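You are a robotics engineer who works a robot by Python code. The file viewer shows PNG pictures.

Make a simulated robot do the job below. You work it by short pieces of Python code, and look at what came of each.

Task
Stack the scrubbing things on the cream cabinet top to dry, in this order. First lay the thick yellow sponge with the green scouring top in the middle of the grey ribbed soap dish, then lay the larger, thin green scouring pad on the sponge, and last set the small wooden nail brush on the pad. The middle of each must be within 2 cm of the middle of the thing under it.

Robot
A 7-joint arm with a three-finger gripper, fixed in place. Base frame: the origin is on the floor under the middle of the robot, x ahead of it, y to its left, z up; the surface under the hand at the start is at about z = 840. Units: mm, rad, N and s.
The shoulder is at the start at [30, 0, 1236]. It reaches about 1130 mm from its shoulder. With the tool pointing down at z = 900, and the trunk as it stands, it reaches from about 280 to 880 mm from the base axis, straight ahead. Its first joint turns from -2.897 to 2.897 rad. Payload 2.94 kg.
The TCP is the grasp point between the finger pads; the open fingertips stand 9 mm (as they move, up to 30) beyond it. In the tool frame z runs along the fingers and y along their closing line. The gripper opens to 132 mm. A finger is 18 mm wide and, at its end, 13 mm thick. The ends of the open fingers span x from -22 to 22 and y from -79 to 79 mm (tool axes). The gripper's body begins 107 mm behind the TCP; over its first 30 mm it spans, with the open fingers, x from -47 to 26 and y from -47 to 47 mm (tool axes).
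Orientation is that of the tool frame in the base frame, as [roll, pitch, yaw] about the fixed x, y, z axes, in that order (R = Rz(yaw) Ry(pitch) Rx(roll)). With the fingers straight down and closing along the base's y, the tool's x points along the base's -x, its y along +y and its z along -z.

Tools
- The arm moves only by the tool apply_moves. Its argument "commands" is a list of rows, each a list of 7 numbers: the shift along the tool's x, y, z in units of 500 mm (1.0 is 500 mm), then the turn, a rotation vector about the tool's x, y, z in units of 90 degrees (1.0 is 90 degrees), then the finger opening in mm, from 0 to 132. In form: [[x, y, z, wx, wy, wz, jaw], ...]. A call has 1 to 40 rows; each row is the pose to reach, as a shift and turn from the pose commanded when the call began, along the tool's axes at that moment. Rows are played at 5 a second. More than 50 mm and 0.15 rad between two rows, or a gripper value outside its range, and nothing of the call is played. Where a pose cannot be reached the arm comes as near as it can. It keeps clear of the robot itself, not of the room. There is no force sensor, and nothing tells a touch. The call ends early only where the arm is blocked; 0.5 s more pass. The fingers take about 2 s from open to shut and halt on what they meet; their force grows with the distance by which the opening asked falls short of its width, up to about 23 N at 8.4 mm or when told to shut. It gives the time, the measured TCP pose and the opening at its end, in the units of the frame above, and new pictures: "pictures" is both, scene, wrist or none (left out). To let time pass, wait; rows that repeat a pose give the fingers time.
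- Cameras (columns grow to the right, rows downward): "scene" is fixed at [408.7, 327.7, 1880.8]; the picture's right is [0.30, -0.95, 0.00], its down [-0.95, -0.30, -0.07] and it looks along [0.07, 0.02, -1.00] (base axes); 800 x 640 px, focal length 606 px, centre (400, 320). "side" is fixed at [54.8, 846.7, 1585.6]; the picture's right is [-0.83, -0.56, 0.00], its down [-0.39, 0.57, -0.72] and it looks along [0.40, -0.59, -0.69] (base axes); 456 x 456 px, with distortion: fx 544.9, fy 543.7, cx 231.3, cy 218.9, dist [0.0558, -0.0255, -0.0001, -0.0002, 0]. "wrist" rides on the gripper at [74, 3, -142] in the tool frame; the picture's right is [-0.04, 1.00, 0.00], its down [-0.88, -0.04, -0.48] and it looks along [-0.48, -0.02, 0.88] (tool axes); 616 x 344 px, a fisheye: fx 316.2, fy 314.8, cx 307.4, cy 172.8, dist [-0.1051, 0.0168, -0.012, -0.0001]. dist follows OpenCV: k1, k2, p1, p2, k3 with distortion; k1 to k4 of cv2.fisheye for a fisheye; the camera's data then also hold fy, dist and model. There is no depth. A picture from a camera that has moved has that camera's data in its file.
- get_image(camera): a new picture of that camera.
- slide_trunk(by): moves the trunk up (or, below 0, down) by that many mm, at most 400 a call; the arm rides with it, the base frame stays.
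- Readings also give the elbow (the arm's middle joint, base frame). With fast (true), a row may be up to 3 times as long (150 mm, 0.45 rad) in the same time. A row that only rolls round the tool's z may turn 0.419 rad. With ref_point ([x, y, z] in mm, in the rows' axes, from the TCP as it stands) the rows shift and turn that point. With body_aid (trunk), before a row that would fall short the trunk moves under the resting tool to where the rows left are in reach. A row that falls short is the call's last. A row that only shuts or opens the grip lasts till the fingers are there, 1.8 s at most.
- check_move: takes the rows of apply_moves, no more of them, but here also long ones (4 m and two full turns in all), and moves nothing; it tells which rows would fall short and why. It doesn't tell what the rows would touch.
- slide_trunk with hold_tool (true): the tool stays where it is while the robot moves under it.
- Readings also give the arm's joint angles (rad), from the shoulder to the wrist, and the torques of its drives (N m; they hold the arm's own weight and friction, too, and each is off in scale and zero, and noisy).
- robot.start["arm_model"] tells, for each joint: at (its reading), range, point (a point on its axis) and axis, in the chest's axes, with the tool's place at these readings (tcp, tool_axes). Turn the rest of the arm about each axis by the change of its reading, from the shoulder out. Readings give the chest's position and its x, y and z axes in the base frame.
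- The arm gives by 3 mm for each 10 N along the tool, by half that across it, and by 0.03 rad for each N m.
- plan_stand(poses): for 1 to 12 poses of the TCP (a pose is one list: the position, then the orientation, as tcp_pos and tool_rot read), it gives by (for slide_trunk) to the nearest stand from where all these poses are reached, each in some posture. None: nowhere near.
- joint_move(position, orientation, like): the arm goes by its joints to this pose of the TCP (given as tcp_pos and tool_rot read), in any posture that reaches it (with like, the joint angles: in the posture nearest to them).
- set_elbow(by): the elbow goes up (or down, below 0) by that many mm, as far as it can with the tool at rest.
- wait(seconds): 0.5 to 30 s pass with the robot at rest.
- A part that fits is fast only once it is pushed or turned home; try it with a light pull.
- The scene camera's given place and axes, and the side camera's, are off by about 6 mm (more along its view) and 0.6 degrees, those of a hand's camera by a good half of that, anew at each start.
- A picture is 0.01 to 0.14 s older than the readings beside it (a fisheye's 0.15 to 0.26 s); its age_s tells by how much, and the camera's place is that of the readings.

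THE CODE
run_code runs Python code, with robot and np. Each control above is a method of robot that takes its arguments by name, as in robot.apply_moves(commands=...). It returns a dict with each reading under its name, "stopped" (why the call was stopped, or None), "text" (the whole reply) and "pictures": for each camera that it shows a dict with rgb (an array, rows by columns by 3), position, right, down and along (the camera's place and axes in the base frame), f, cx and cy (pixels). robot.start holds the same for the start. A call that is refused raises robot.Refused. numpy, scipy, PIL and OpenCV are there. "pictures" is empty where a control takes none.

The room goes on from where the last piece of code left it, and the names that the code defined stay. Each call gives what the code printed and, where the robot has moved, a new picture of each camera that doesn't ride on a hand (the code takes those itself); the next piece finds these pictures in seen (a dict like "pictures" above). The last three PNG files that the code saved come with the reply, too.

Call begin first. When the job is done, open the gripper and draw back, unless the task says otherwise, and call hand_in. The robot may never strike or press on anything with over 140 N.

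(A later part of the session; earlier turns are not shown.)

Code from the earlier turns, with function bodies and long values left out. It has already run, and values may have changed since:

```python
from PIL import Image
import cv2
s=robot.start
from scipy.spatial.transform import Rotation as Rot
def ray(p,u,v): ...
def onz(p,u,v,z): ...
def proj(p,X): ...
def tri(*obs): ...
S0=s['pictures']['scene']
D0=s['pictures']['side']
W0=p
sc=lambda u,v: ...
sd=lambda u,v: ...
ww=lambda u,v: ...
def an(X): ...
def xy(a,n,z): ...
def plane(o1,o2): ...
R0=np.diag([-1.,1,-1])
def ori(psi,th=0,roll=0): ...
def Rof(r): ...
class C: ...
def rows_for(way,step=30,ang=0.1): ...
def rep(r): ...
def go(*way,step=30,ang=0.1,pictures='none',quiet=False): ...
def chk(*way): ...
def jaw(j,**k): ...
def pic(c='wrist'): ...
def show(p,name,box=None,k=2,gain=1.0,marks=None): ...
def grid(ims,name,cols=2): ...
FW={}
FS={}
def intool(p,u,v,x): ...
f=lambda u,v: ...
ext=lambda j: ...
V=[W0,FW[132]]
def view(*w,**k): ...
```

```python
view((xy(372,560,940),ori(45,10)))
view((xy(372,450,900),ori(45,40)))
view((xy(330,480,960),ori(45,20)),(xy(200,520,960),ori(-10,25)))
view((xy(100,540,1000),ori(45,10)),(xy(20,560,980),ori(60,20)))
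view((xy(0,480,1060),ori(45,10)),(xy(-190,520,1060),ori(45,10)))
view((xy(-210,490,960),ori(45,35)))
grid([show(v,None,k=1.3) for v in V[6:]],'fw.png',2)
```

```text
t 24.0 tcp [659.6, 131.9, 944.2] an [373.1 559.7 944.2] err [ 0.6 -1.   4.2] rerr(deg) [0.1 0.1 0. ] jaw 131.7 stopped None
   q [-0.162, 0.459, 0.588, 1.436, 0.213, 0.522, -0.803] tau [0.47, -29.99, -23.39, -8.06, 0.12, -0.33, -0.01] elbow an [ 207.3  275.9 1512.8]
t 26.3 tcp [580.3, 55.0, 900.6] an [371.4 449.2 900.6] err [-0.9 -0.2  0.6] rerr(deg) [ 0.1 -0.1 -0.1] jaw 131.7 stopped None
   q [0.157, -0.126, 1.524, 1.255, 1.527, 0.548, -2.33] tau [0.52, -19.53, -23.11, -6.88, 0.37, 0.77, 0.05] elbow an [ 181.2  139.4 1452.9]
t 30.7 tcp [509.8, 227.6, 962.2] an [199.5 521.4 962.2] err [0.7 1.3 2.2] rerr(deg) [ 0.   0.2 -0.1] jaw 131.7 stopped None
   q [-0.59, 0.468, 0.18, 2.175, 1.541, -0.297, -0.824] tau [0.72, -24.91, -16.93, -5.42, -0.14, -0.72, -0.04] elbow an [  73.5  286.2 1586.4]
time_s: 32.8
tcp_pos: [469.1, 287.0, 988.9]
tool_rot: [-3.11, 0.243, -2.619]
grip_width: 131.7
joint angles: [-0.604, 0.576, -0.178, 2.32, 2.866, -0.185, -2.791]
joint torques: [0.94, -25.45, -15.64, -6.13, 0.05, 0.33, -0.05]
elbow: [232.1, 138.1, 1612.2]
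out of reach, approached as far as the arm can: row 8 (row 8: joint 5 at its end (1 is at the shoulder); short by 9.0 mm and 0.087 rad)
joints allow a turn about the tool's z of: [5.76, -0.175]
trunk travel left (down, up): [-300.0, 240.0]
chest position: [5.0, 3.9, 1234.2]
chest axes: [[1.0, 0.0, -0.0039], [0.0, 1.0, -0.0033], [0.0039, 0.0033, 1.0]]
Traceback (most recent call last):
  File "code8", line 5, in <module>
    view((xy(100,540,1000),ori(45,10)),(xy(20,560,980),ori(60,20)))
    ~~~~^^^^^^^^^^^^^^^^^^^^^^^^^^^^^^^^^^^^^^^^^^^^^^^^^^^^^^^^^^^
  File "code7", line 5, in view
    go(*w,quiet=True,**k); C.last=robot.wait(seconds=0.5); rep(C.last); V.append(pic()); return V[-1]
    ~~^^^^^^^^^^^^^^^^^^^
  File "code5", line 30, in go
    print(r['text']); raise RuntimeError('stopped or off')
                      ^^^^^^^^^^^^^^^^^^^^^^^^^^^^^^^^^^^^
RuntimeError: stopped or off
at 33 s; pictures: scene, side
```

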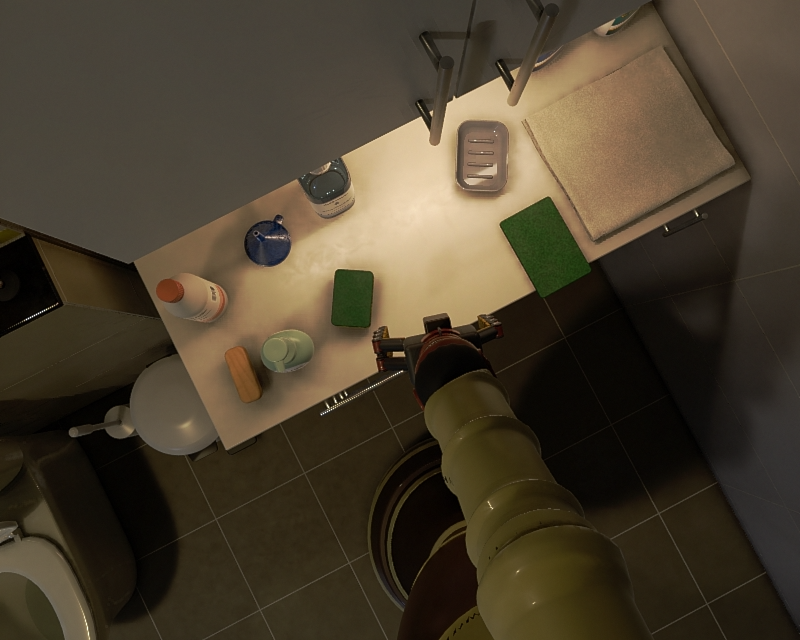

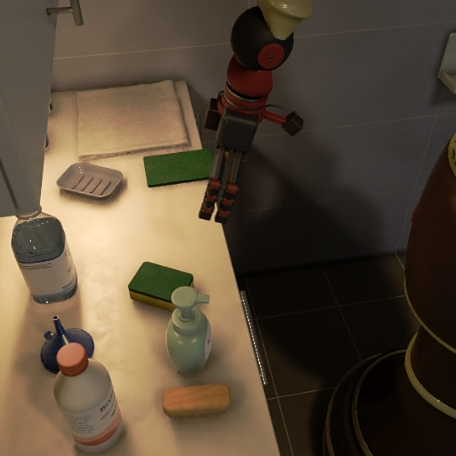

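```python
def jm(pos,R,like):
    r=robot.joint_move(position=[float(x) for x in pos],orientation=[float(x) for x in Rot.from_matrix(R).as_euler('xyz')],like=like)
    C.pos,C.R,C.last=np.array(pos,float),R,r;rep(r);return r
jm(xy(140,500,1080),ori(30),[-0.532,0.042,0.485,1.792,0.0,0.819,0.0])
r=robot.slide_trunk(by=-130,hold_tool=True);C.last=r;rep(r);print(r['text'])
grid([show(v,None,k=1.3) for v in V[6:]],'fw.png',2)
```

```text
t 37.3 tcp [452.5, 254.1, 1080.0] an [ 140.3  499.6 1080. ] err [-0.  -0.5  0. ] rerr(deg) [ 0.1 -0.   0.1] jaw 131.7 stopped None
   q [-0.541, 0.4, -0.162, 2.168, 0.0, 0.731, 0.016] tau [0.05, -22.93, -16.64, -8.37, 0.03, -0.13, -0.03] elbow an [  65.2  195.  1629.2]
t 39.9 tcp [452.1, 254.3, 1080.1] an [ 139.9  499.5 1080.1] err [-0.4 -0.3  0.1] rerr(deg) [-0.1 -0.1  0.1] jaw 131.7 stopped None
   q [-0.543, 0.288, -0.264, 2.077, 0.0, 1.033, 0.017] tau [0.22, -21.01, -16.01, -9.76, 0.04, -0.24, -0.03] elbow an [  50.   129.8 1523.1]
time_s: 39.9
tcp_pos: [452.1, 254.3, 1080.1]
tool_rot: [-3.14, 0.001, -2.616]
grip_width: 131.7
joint angles: [-0.543, 0.288, -0.264, 2.077, 0.0, 1.033, 0.017]
joint torques: [0.22, -21.01, -16.01, -9.76, 0.04, -0.24, -0.03]
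elbow: [127.1, 56.4, 1523.1]
trunk travel left (down, up): [-150.0, 390.0]
chest position: [3.8, 2.6, 1088.2]
chest axes: [[1.0, 0.0, -0.0034], [0.0, 1.0, -0.0026], [0.0034, 0.0026, 1.0]]
at 40 s; pictures: scene, side, fw.png
```

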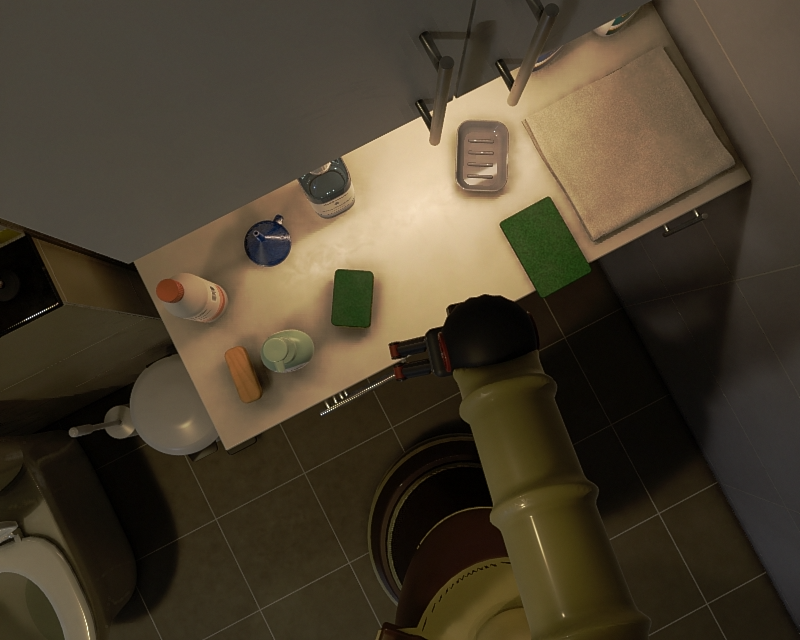

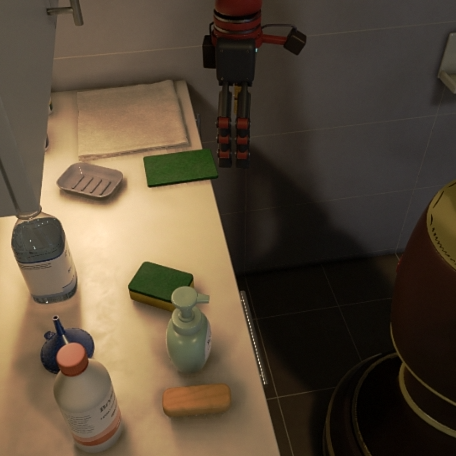

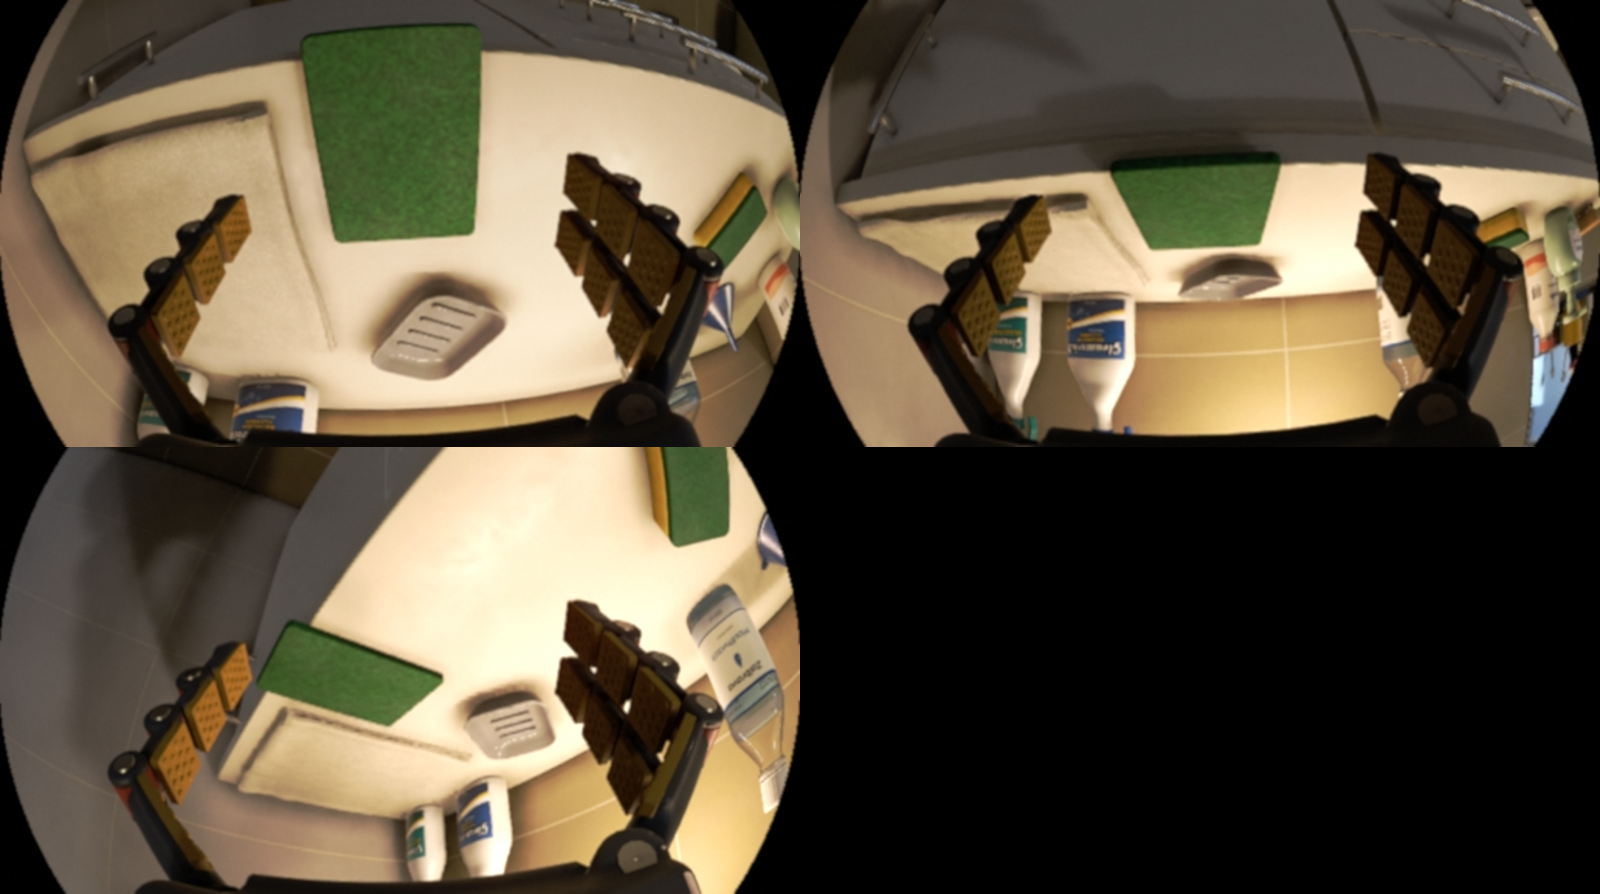

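```python
view((xy(30,540,1040),ori(45,8)))
view((xy(-60,530,1080),ori(45,0)),(xy(-190,580,1070),ori(45,0)))
view((xy(-200,520,1060),ori(60,5)),(xy(-220,520,970),ori(45,20)))
view((xy(-220,520,1060),ori(45,5)),(xy(-250,590,1060),ori(-20,0)))
grid([show(v,None,k=1.3) for v in V[9:]],'fw.png',2)
```

```text
t 42.0 tcp [402.9, 360.4, 1039.3] an [  30.1  539.7 1039.3] err [-0.2 -0.2 -0.7] rerr(deg) [-0.  -0.1 -0.1] jaw 131.7 stopped None
   q [-0.766, 0.281, -0.204, 2.142, 0.002, 0.778, -0.017] tau [0.92, -20.7, -16.25, -9.76, 0.13, -0.55, -0.06] elbow an [  21.9  142.6 1526.2]
t 44.8 tcp [274.9, 546.1, 1069.9] an [-191.8  580.5 1069.9] err [-0.9  1.6 -0.1] rerr(deg) [-0.1 -0.  -0.1] jaw 131.7 stopped None
   q [-1.148, 0.487, -0.218, 1.766, 0.0, 1.103, 0.365] tau [1.05, -27.69, -19.27, -10.06, 0.12, -0.3, -0.1] elbow an [ -49.6  210.9 1490.5]
t 47.3 tcp [212.6, 523.0, 968.2] an [-219.5  520.1  968.2] err [ 0.5 -0.3 -1.8] rerr(deg) [ 0.1  0.1 -0.1] jaw 131.7 stopped None
   q [-1.321, 0.307, -0.052, 2.169, -0.421, 0.442, 0.895] tau [0.82, -22.63, -17.44, -8.28, -0.07, -0.68, -0.05] elbow an [ -62.2  161.1 1507.6]
t 51.4 tcp [241.0, 595.3, 1059.7] an [-250.5  591.4 1059.7] err [ 0.6  1.3 -0.3] rerr(deg) [-0.3 -0.  -0.2] jaw 131.7 stopped None
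   q [-1.232, 0.532, -0.159, 1.644, -0.003, 1.121, 1.585] tau [0.67, -29.82, -20.95, -9.89, 0.0, -0.37, -0.08] elbow an [ -79.8  233.  1471.1]
at 51 s; pictures: scene, side, fw.png
```

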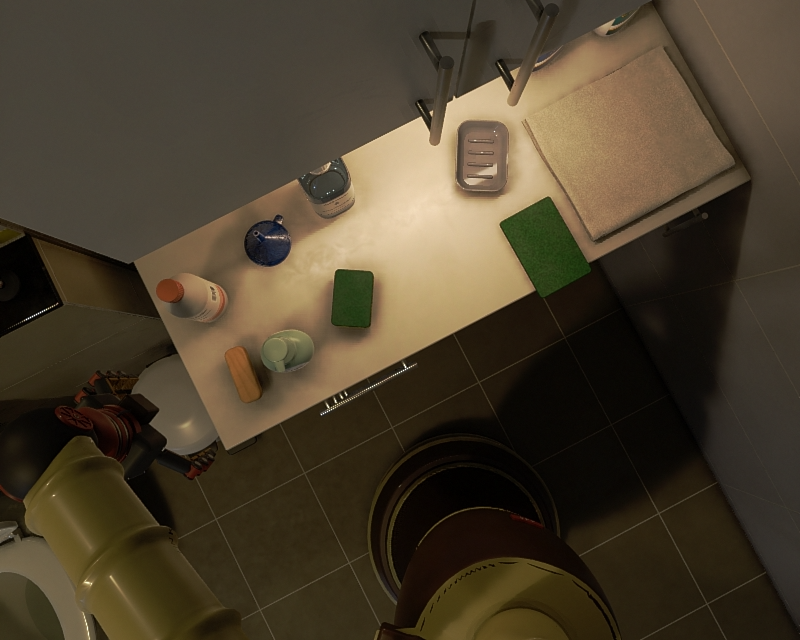

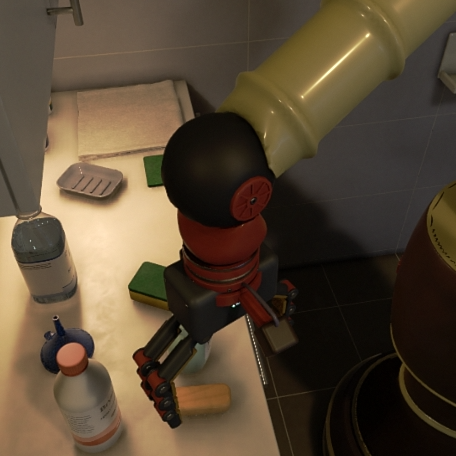

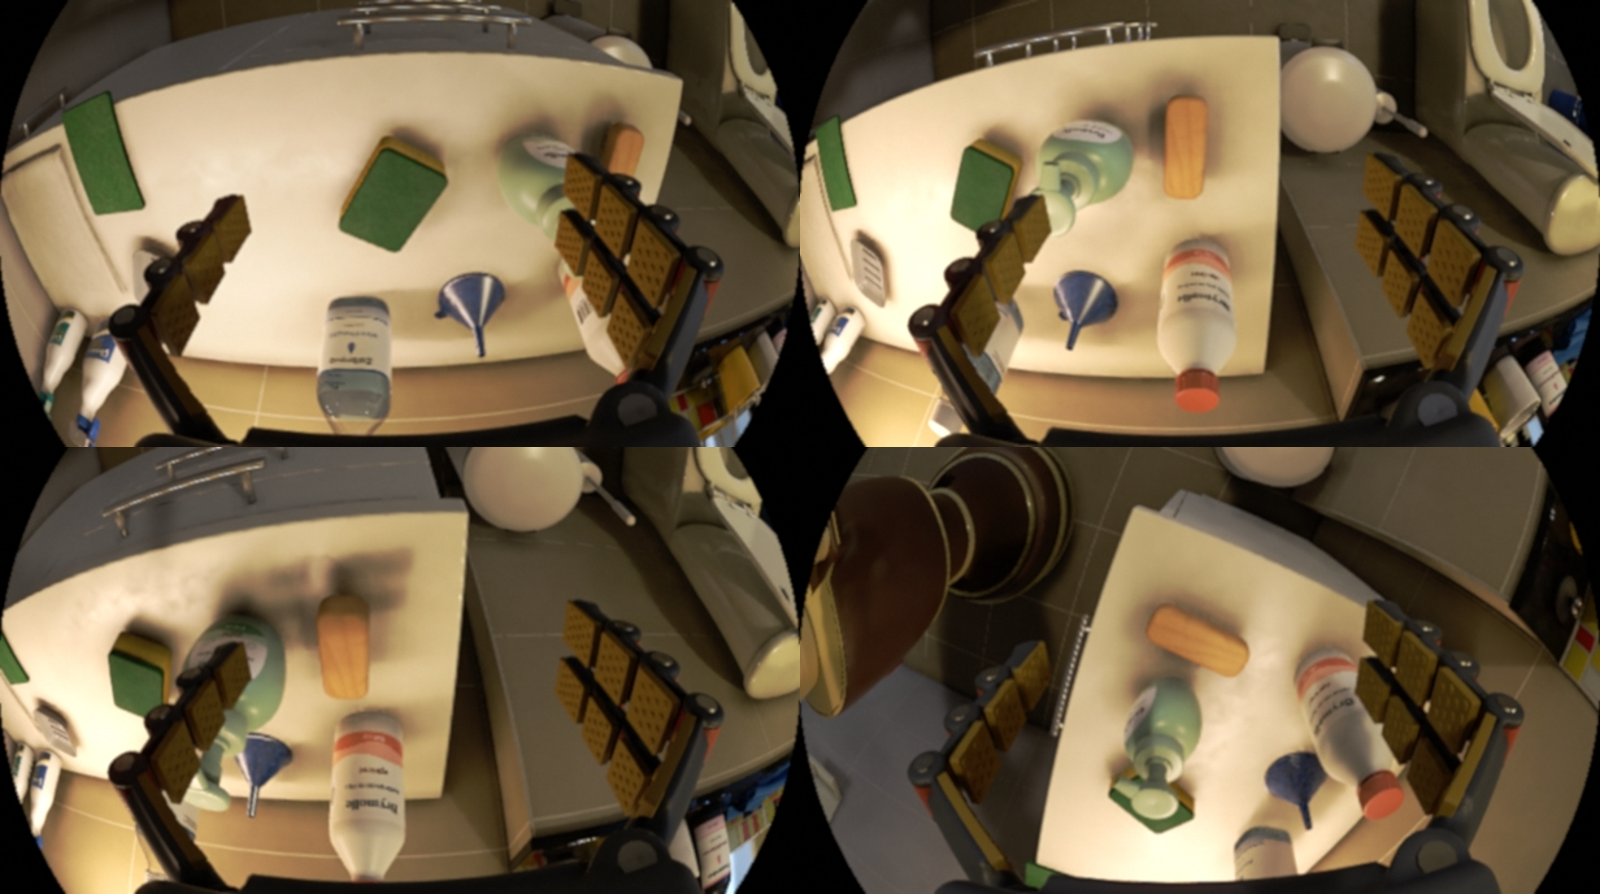

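```python
from scipy.optimize import least_squares
from scipy import ndimage as ndi
def rbox(a,n,psi,L,Wd,z0,z1,r,dense=True):
    pts=[]
    cs=[(1,1,0),(-1,1,90),(-1,-1,180),(1,-1,270)]
    for sx,sy,a0 in cs:
        for t in np.linspace(0,90,5):
            pts.append([sx*(L/2-r)+r*np.cos(np.radians(a0+t)),sy*(Wd/2-r)+r*np.sin(np.radians(a0+t))])
    pts=np.array(pts);c,s_=np.cos(np.radians(psi)),np.sin(np.radians(psi))
    P=pts@np.array([[c,s_],[-s_,c]])+xy(a,n,0)[:2]
    return np.vstack([np.c_[P,np.full(len(P),z0)],np.c_[P,np.full(len(P),z1)]])
def corr(p,d):
    # d: shift (right,down,along) mm, turn (deg) about own axes
    M=np.stack([p['right'],p['down'],p['along']],1);q=dict(p)
    q['position']=p['position']+M@d[:3];M2=M@Rot.from_rotvec(np.radians(d[3:6])).as_matrix()
    q['right'],q['down'],q['along']=M2.T;return q
def norm_pts(p,uv):
    fy=p.get('fy',p['f']);K=np.array([[p['f'],0,p['cx']],[0,fy,p['cy']],[0,0,1.]]);pt=np.array(uv,float)[:,None]
    if p.get('model')=='fisheye': return cv2.fisheye.undistortPoints(pt,K,np.array(p['dist'],float))[:,0]
    return cv2.undistortPoints(pt,K,np.array(p.get('dist',np.zeros(5)),float))[:,0]
def sil_res(p,pts,X):
    Y=X-p['position'];c=np.stack([Y@p['right'],Y@p['down']],1)/(Y@p['along'])[:,None]
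    H=c[cv2.convexHull((c*1000).astype(np.float32),returnPoints=False)[:,0]]
    E=np.roll(H,-1,0)-H;N=np.c_[E[:,1],-E[:,0]];N/=np.linalg.norm(N,axis=1)[:,None]+1e-12
    if ((H.mean(0)-H)*N).sum(1).mean()>0:N=-N
    d=((pts[:,None]-H[None])*N[None]).sum(2).max(1)
    sc_=p['f']/(1+(pts**2).sum(1))**.75 if p.get('model')=='fisheye' else p['f']
    return d*sc_
def green_contour(p,X):
    k=4;im=cv2.resize(cv2.GaussianBlur(p['rgb'].astype(np.float32),(0,0),.6),None,fx=k,fy=k,interpolation=cv2.INTER_CUBIC)
    m=((im[...,1]-im[...,0])>0.10*im[...,1]+3)&((im[...,1]-im[...,2])>0.2*im[...,1])
    lab,nl=ndi.label(m);u,v=proj(p,X)[0];u=int(u*k);v=int(v*k)
    if not(0<=u<m.shape[1] and 0<=v<m.shape[0]) or lab[v,u]==0:return None
    mm=ndi.binary_fill_holes(lab==lab[v,u])
    c=max(cv2.findContours(mm.astype(np.uint8),cv2.RETR_EXTERNAL,cv2.CHAIN_APPROX_NONE)[0],key=len)[:,0].astype(float)
    c=c[::max(1,len(c)//90)];c=(c+.5)/k-.5
    h,w=p['rgb'].shape[:2];c=c[(c[:,0]>2)&(c[:,1]>2)&(c[:,0]<w-3)&(c[:,1]<h-3)]
    return c
obs=[]
for i,p in list(enumerate(V))+[('S',S0),('D',D0)]:
    for o,X in (('pad',xy(372,578,848)),('sp',xy(33,644,877))):
        if (X-p['position'])@p['along']/np.linalg.norm(X-p['position'])<0.62:continue
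        c=green_contour(p,X)
        if c is not None and len(c)>20: obs.append((i,o,p,c,norm_pts(p,c)))
print([(i,o) for i,o,*_ in obs])
def unpack(x): return dict(pad=rbox(*x[0:8]),sp=rbox(*x[8:16])),x[16:22],x[22:28],x[28:34]
def resid(x,split=False):
    M,dw,ds,dd=unpack(x);R=[]
    for i,o,p,c,npt in obs:
        R.append(sil_res(corr(p,ds if i=='S' else dd if i=='D' else dw),npt,M[o])+x[34])
    if split:return R
    pr=np.r_[dw/np.array([3,3,3,.35,.35,.35]),ds/np.array([5,5,8,.5,.5,.5]),dd/np.array([5,5,8,.5,.5,.5]),x[34]/.5]
    return np.r_[np.concatenate(R),pr*1.5]
x0=np.r_[372,578,45,149,99,840,848,5, 33,644,15,95,64,869,877,6,np.zeros(19)]
f1=least_squares(resid,x0,loss='soft_l1',f_scale=1);f1=least_squares(resid,f1.x,loss='cauchy',f_scale=.8)
x=f1.x;print('pad',x[:8],'\nsp',x[8:16],'\nw',x[16:22].round(2).tolist(),'\ns',x[22:28].round(2).tolist(),'\nd',x[28:34].round(2).tolist(),x[34])
print([(i,o,round(float(np.median(abs(r))),2)) for (i,o,*_),r in zip(obs,resid(x,True))])
DW,DS,DD=x[16:22],x[22:28],x[28:34]
```

```text
[(0, 'pad'), (0, 'sp'), (1, 'pad'), (1, 'sp'), (2, 'pad'), (2, 'sp'), (3, 'sp'), (4, 'pad'), (6, 'pad'), (7, 'pad'), (8, 'pad'), (9, 'pad'), (9, 'sp'), (10, 'sp'), (11, 'sp'), ('S', 'pad'), ('S', 'sp'), ('D', 'pad'), ('D', 'sp')]
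pad [375.5 578.1  46.1 148.5  97.4 841.  846.4   4.1] 
sp [ 42.7 649.3  14.   92.4  61.7 863.3 866.7   7.1] 
w [-1.95, -1.15, 6.06, -0.57, 0.2, -0.13] 
s [-0.7, 0.64, 16.32, -0.03, 0.48, 0.07] 
d [0.29, 18.92, 18.68, 0.92, -0.44, 0.38] 0.9142134086210563
[(0, 'pad', 0.22), (0, 'sp', 0.85), (1, 'pad', 0.39), (1, 'sp', 0.18), (2, 'pad', 0.59), (2, 'sp', 1.25), (3, 'sp', 0.44), (4, 'pad', 0.26), (6, 'pad', 0.4), (7, 'pad', 0.41), (8, 'pad', 0.48), (9, 'pad', 0.43), (9, 'sp', 0.16), (10, 'sp', 0.57), (11, 'sp', 0.43), ('S', 'pad', 0.27), ('S', 'sp', 0.28), ('D', 'pad', 0.16), ('D', 'sp', 0.34)]
at 51 s; pictures: none, as the robot has not moved
```

```python
M,_,_,_=unpack(x)
def overlay(p,X,c=None,size=330,pad=10,gain=1.):
    uv=proj(p,X);lo=uv.min(0)-pad;hi=uv.max(0)+pad;ce=(lo+hi)/2;h=max(hi-lo)/2
    box=(int(ce[0]-h),int(ce[1]-h),int(ce[0]-h)+int(2*h),int(ce[1]-h)+int(2*h));k=size/int(2*h)
    a=np.array(show(p,None,box=box,k=k,gain=gain))
    T=lambda q:((q-box[:2]+.5)*k-.5)
    for q in T(uv): cv2.circle(a,tuple(int(round(t)) for t in q),1,(255,0,255),-1)
    if c is not None:
        for q in T(c): cv2.circle(a,tuple(int(round(t)) for t in q),1,(0,255,255),-1)
    return Image.fromarray(a)
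grid([overlay(corr(p,DS if i=='S' else DD if i=='D' else DW),M[o],c) for i,o,p,c,_ in obs],'fw.png',5)
```

```text
at 51 s; pictures: fw.png
```

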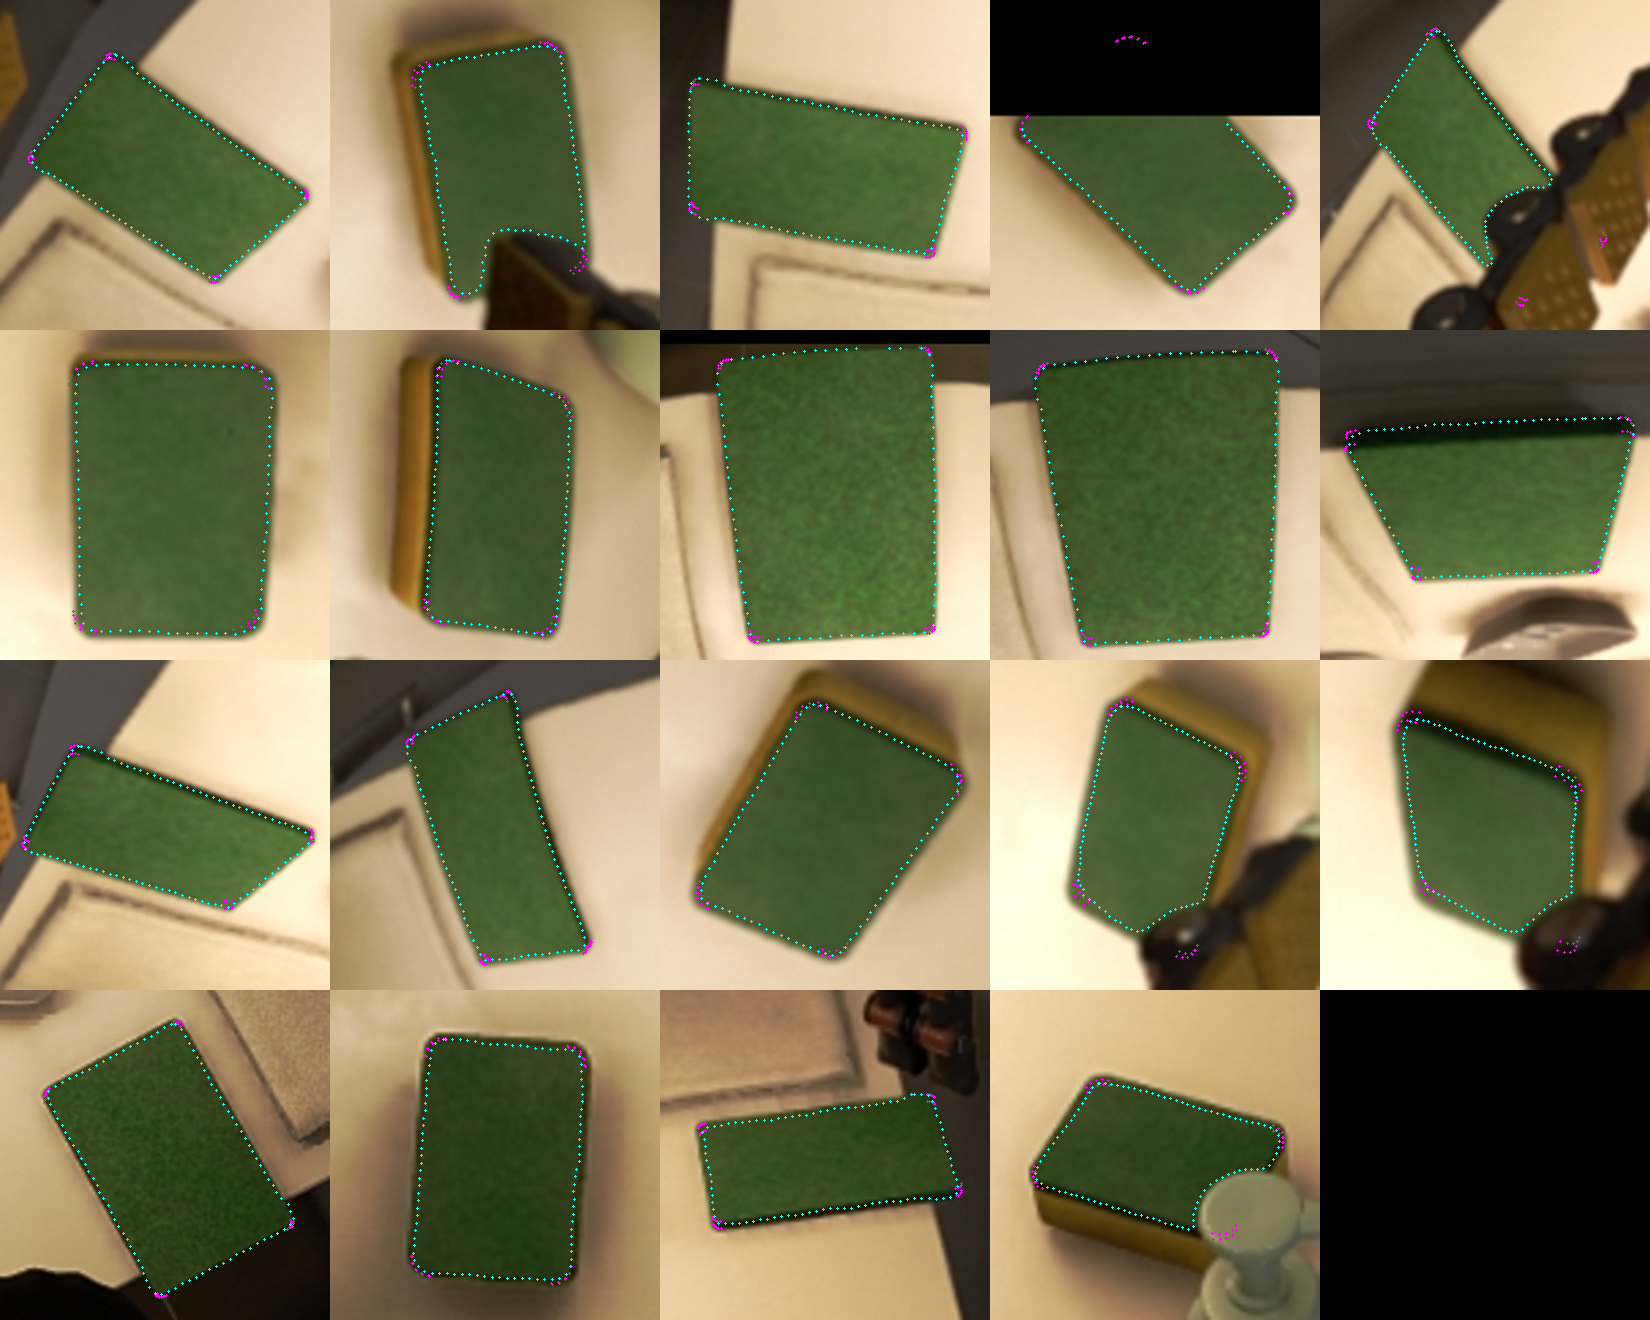

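```python
def refine(p,c,lo=-2,hi=4):
    im=cv2.GaussianBlur(p['rgb'][...,0].astype(np.float32),(0,0),.6)
    t=np.roll(c,-1,0)-np.roll(c,1,0);nn=np.c_[t[:,1],-t[:,0]];nn/=np.linalg.norm(nn,axis=1)[:,None]+1e-9
    nn*=np.sign(((c-c.mean(0))*nn).sum(1))[:,None]
    ts=np.arange(lo,hi,.1);P=c[:,None]+ts[None,:,None]*nn[:,None]
    val=ndi.map_coordinates(im,[P[...,1],P[...,0]],order=3,mode='nearest');g=np.gradient(val,axis=1)
    k=g.argmax(1);ok=(k>2)&(k<len(ts)-3)&(g.max(1)>.5)
    return (c+ts[k][:,None]*nn)[ok]
obs0=obs;obs=[]
for (i,o,p,c,_),r in zip(obs0,resid(x,True)) if False else zip(obs0,[sil_res(corr(p,DS if i=='S' else DD if i=='D' else DW),n_,M[o]) for i,o,p,c,n_ in obs0]):
    c2=refine(p,c);n2=norm_pts(p,c2);r2_=sil_res(corr(p,DS if i=='S' else DD if i=='D' else DW),n2,M[o]);k=abs(r2_)<3.5
    obs.append((i,o,p,c2[k],n2[k]))
x0=x.copy();x0[16:]=0
f1=least_squares(resid,x0,loss='soft_l1',f_scale=1);f1=least_squares(resid,f1.x,loss='cauchy',f_scale=.6)
x=f1.x;print('pad',x[:8],'\nsp',x[8:16],'\nw',x[16:22].round(2).tolist(),'\ns',x[22:28].round(2).tolist(),'\nd',x[28:34].round(2).tolist(),x[34])
print([(i,o,round(float(np.median(abs(r))),2)) for (i,o,*_),r in zip(obs,resid(x,True))])
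DW,DS,DD=x[16:22],x[22:28],x[28:34]
```

```text
pad [376.1 578.1  46.2 148.6  98.1 841.3 847.6   5.8] 
sp [ 43.4 649.   13.8  93.2  63.4 864.  869.2   7.5] 
w [-2.23, -0.92, 5.21, -0.64, 0.17, -0.06] 
s [-0.15, 0.45, 12.65, -0.07, 0.47, 0.12] 
d [-0.81, 8.22, 8.6, 0.43, -0.28, 0.19] -0.37850297542590966
[(0, 'pad', 0.12), (0, 'sp', 0.49), (1, 'pad', 0.18), (1, 'sp', 0.33), (2, 'pad', 0.25), (2, 'sp', 1.6), (3, 'sp', 0.21), (4, 'pad', 0.22), (6, 'pad', 0.18), (7, 'pad', 0.27), (8, 'pad', 0.24), (9, 'pad', 0.27), (9, 'sp', 0.15), (10, 'sp', 0.38), (11, 'sp', 0.17), ('S', 'pad', 0.1), ('S', 'sp', 0.18), ('D', 'pad', 0.1), ('D', 'sp', 0.07)]
at 51 s; pictures: none, as the robot has not moved
```

```python
PAD=x[:8].copy();SP=x[8:16].copy()
cw=lambda p:corr(p,DW);cs=lambda p:corr(p,DS);cd=lambda p:corr(p,DD)
def ring(a,n,psi,L,Wd,z,r):
    P=rbox(a,n,psi,L,Wd,z,z,r)[:20];Q=np.roll(P,-1,0)
    return np.vstack([P]+[P[4::5]*(1-t)+Q[4::5]*t for t in (.2,.4,.6,.8)])
dish=[349,768,17,120,88,858,20]
vs=[cw(V[i]) for i in (3,4,5,6,7,8)]+[cs(S0),cd(D0)]
grid([overlay(p,ring(*dish),size=400) for p in vs],'fw.png',4)
br=[-181,620,44,90,34,872,10]
vs=[cw(V[i]) for i in (10,11,12)]+[cs(S0),cd(D0)]
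grid([overlay(p,ring(*br),size=500,pad=20) for p in vs],'fs.png',3)
```

```text
at 51 s; pictures: fw.png, fs.png
```

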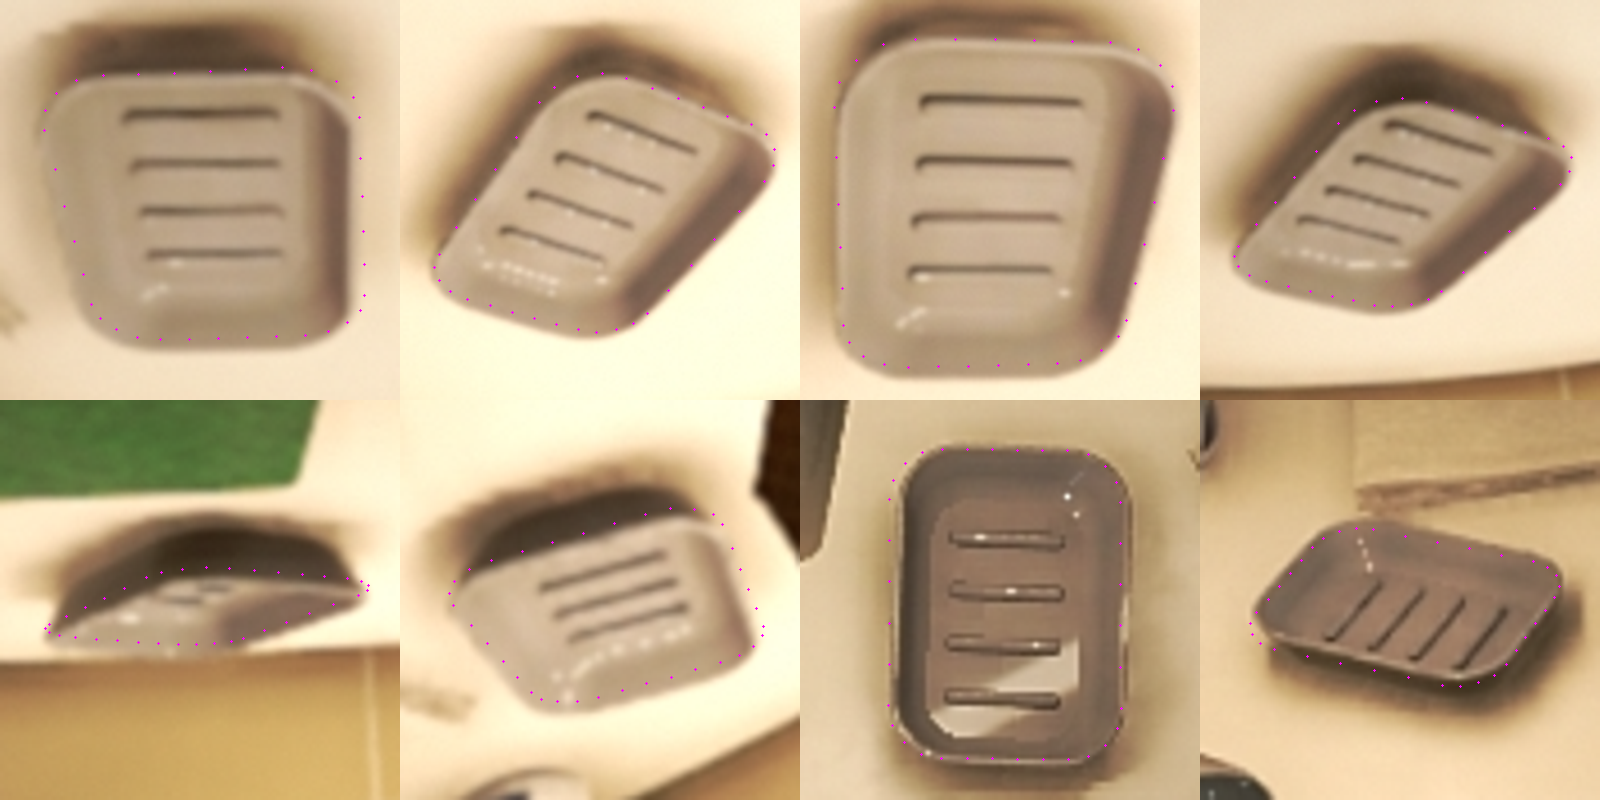

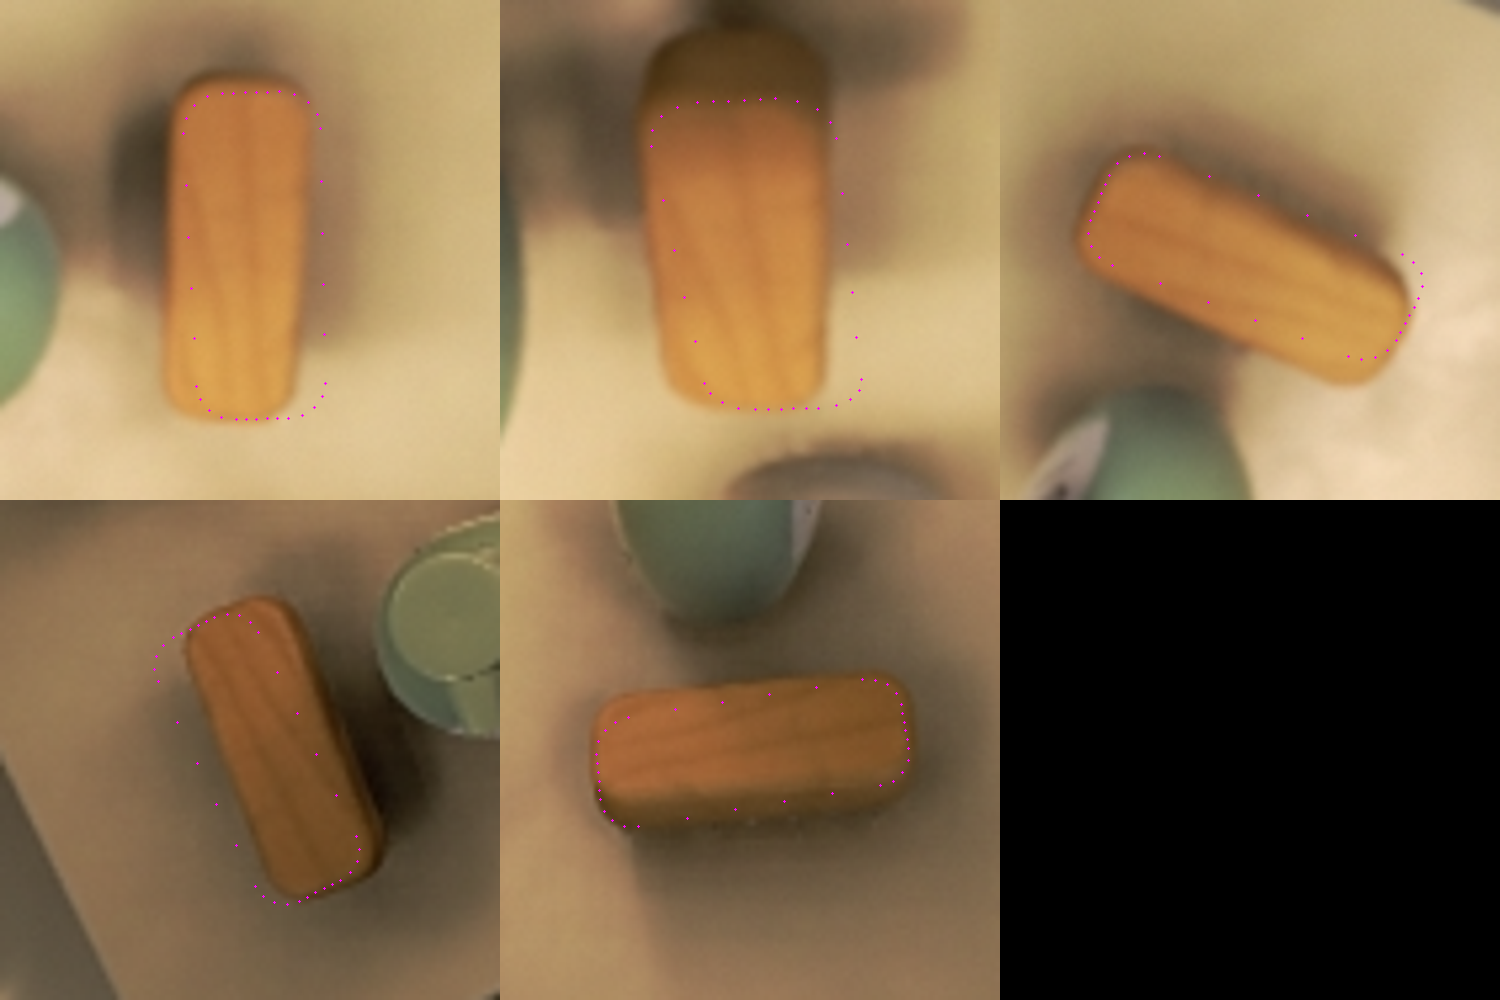

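```python
dish=[351,768,16.5,122,85,863.5,20]
vs=[cw(V[i]) for i in (3,4,5,6,7,8)]+[cs(S0),cd(D0)]
grid([overlay(p,ring(*dish),size=400) for p in vs],'fw.png',4)
c_=lambda o:(cs(o[0]) if o[0] is S0 else cd(o[0]),o[1],o[2])
for a_,b_ in [((35,655),(120,622)),((786,355),(237,70)),((748,257),(145,33)),((385,873),(553,888)),((123,725),(213,1062))]:
    X,r=tri(c_(sc(*a_)),c_(sd(*b_)));print(an(X),r)
edge=[xy(a,748,1231) for a in np.arange(-148,560,25)]+[xy(-148,748,z) for z in np.arange(1231,1500,20)]+[xy(-148,n,1231) for n in np.arange(748,900,10)]
grid([show(cs(S0),None,box=(60,180,260,330),k=4,gain=1.6,marks=edge),show(cd(D0),None,box=(0,100,150,250),k=4,gain=1.5,marks=edge)],'fs.png',2)
```

```text
[-142.4  747.8 1220. ] [0.8, 0.8]
[ 200.   708.3 1248.9] [1.2, 1.2]
[ 200.7  745.  1268.4] [0.5, 0.5]
[-89.8 619.  987.5] [0.8, 0.8]
[-176.9  758.2 1022. ] [0.5, 0.5]
at 51 s; pictures: fw.png, fs.png
```

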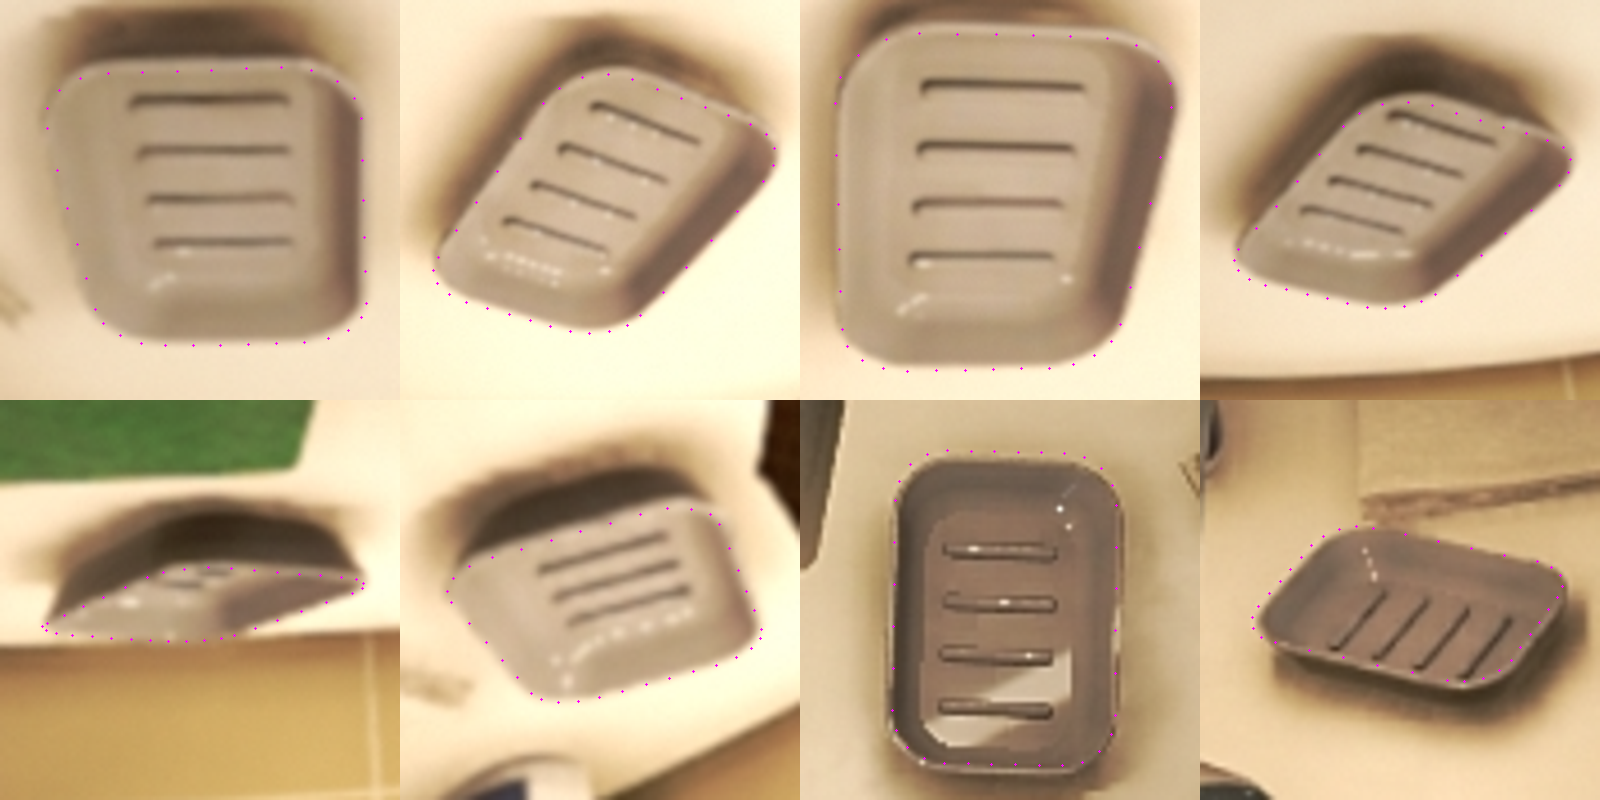

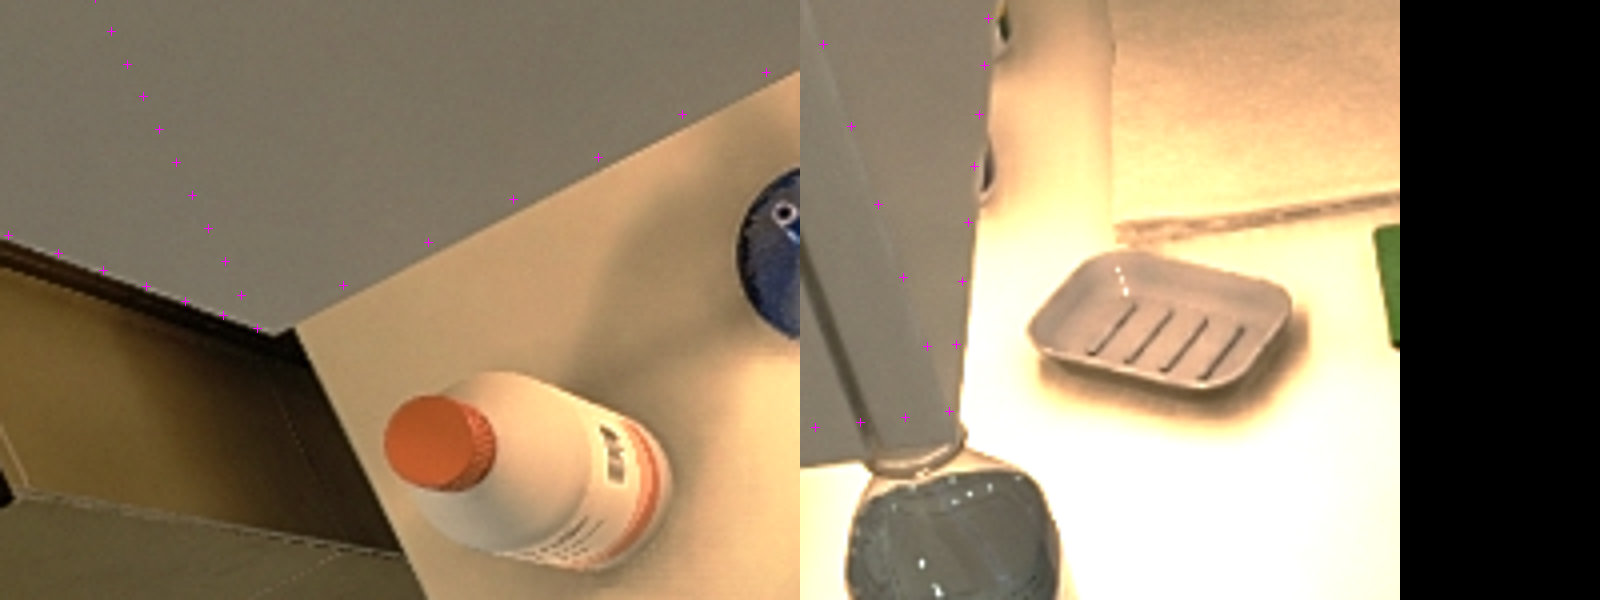

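```python
DISH=np.array([349.5,765.5]);DPSI=16.5
def hd(psi): return np.array([np.cos(np.radians(psi)),np.sin(np.radians(psi)),0])
def clear(pos,R,slope=33):
    w=np.array(pos)-R[:,2]*268;u=-w*[1,1,0];u/=np.linalg.norm(u);u=u*np.cos(np.radians(slope))+[0,0,np.sin(np.radians(slope))]
    S=[(w,44)]+[(w+u*t,40) for t in range(20,200,15)]+[(w+R[:,2]*t,40) for t in range(20,120,20)]
    dc=dh=1e9
    for P,r in S:
        a,n,z=an(P);dc=min(dc,np.hypot(max(747-n,0),max(1220-z,0))-r)
        for ha in (200,295): dh=min(dh,np.linalg.norm([a-ha,n-708,max(1247-z,0)])-r-7)
    return round(float(dc)),round(float(dh))
Rs=ori(13.8,10)
tip=xy(SP[0],SP[1],858.5)-15*hd(13.8)
Ps=tip-Rs[:,2]*ext(63)
print(an(Ps),clear(Ps,Rs),clear(Ps+[0,0,60],Rs))
go((xy(-100,560,1070),ori(5,3),100),(Ps+[0,0,150],Rs))
go((Ps+[0,0,45],Rs))
C.last=robot.wait(seconds=0.5);rep(C.last);p=pic()
show(cw(p),'w.png',marks=np.vstack([ring(*SP[:5],SP[6],7),tip+Rs[:,1]*32,tip-Rs[:,1]*32]))
```

```text
[ 32.9 631.8 887.8] (125, 192) (111, 175)
t 54.4 tcp [471.3, 423.9, 1034.2] an [  33.5  633.  1034.2] err [ 1.3  0.5 -3.6] rerr(deg) [-0.1  0.4 -0.2] jaw 100.1 stopped None
   q [-0.803, 0.396, -0.066, 1.815, -0.119, 0.852, 0.637] tau [0.61, -27.1, -19.88, -9.67, -0.12, -0.57, -0.02] elbow an [  19.1  219.2 1493.7]
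t 55.9 tcp [469.5, 423.9, 932.7] an [ 32.2 631.7 932.7] err [-0.5  0.5 -0.1] rerr(deg) [-0.  0. -0.] jaw 100.1 stopped None
   q [-0.806, 0.468, 0.031, 1.862, -0.157, 0.634, 0.688] tau [0.79, -27.15, -19.99, -9.2, 0.01, -0.58, -0.06] elbow an [  17.9  265.7 1464.1]
t 56.4 tcp [470.6, 423.5, 931.5] an [ 33.3 632.2 931.5] err [ 0.6  0.1 -1.3] rerr(deg) [ 0.  0. -0.] jaw 100.1 stopped None
   q [-0.806, 0.468, 0.031, 1.861, -0.155, 0.635, 0.686] tau [0.94, -28.21, -20.0, -8.58, 0.0, -0.6, -0.09] elbow an [  17.9  265.7 1464.1]
at 56 s; pictures: scene, side, w.png
```

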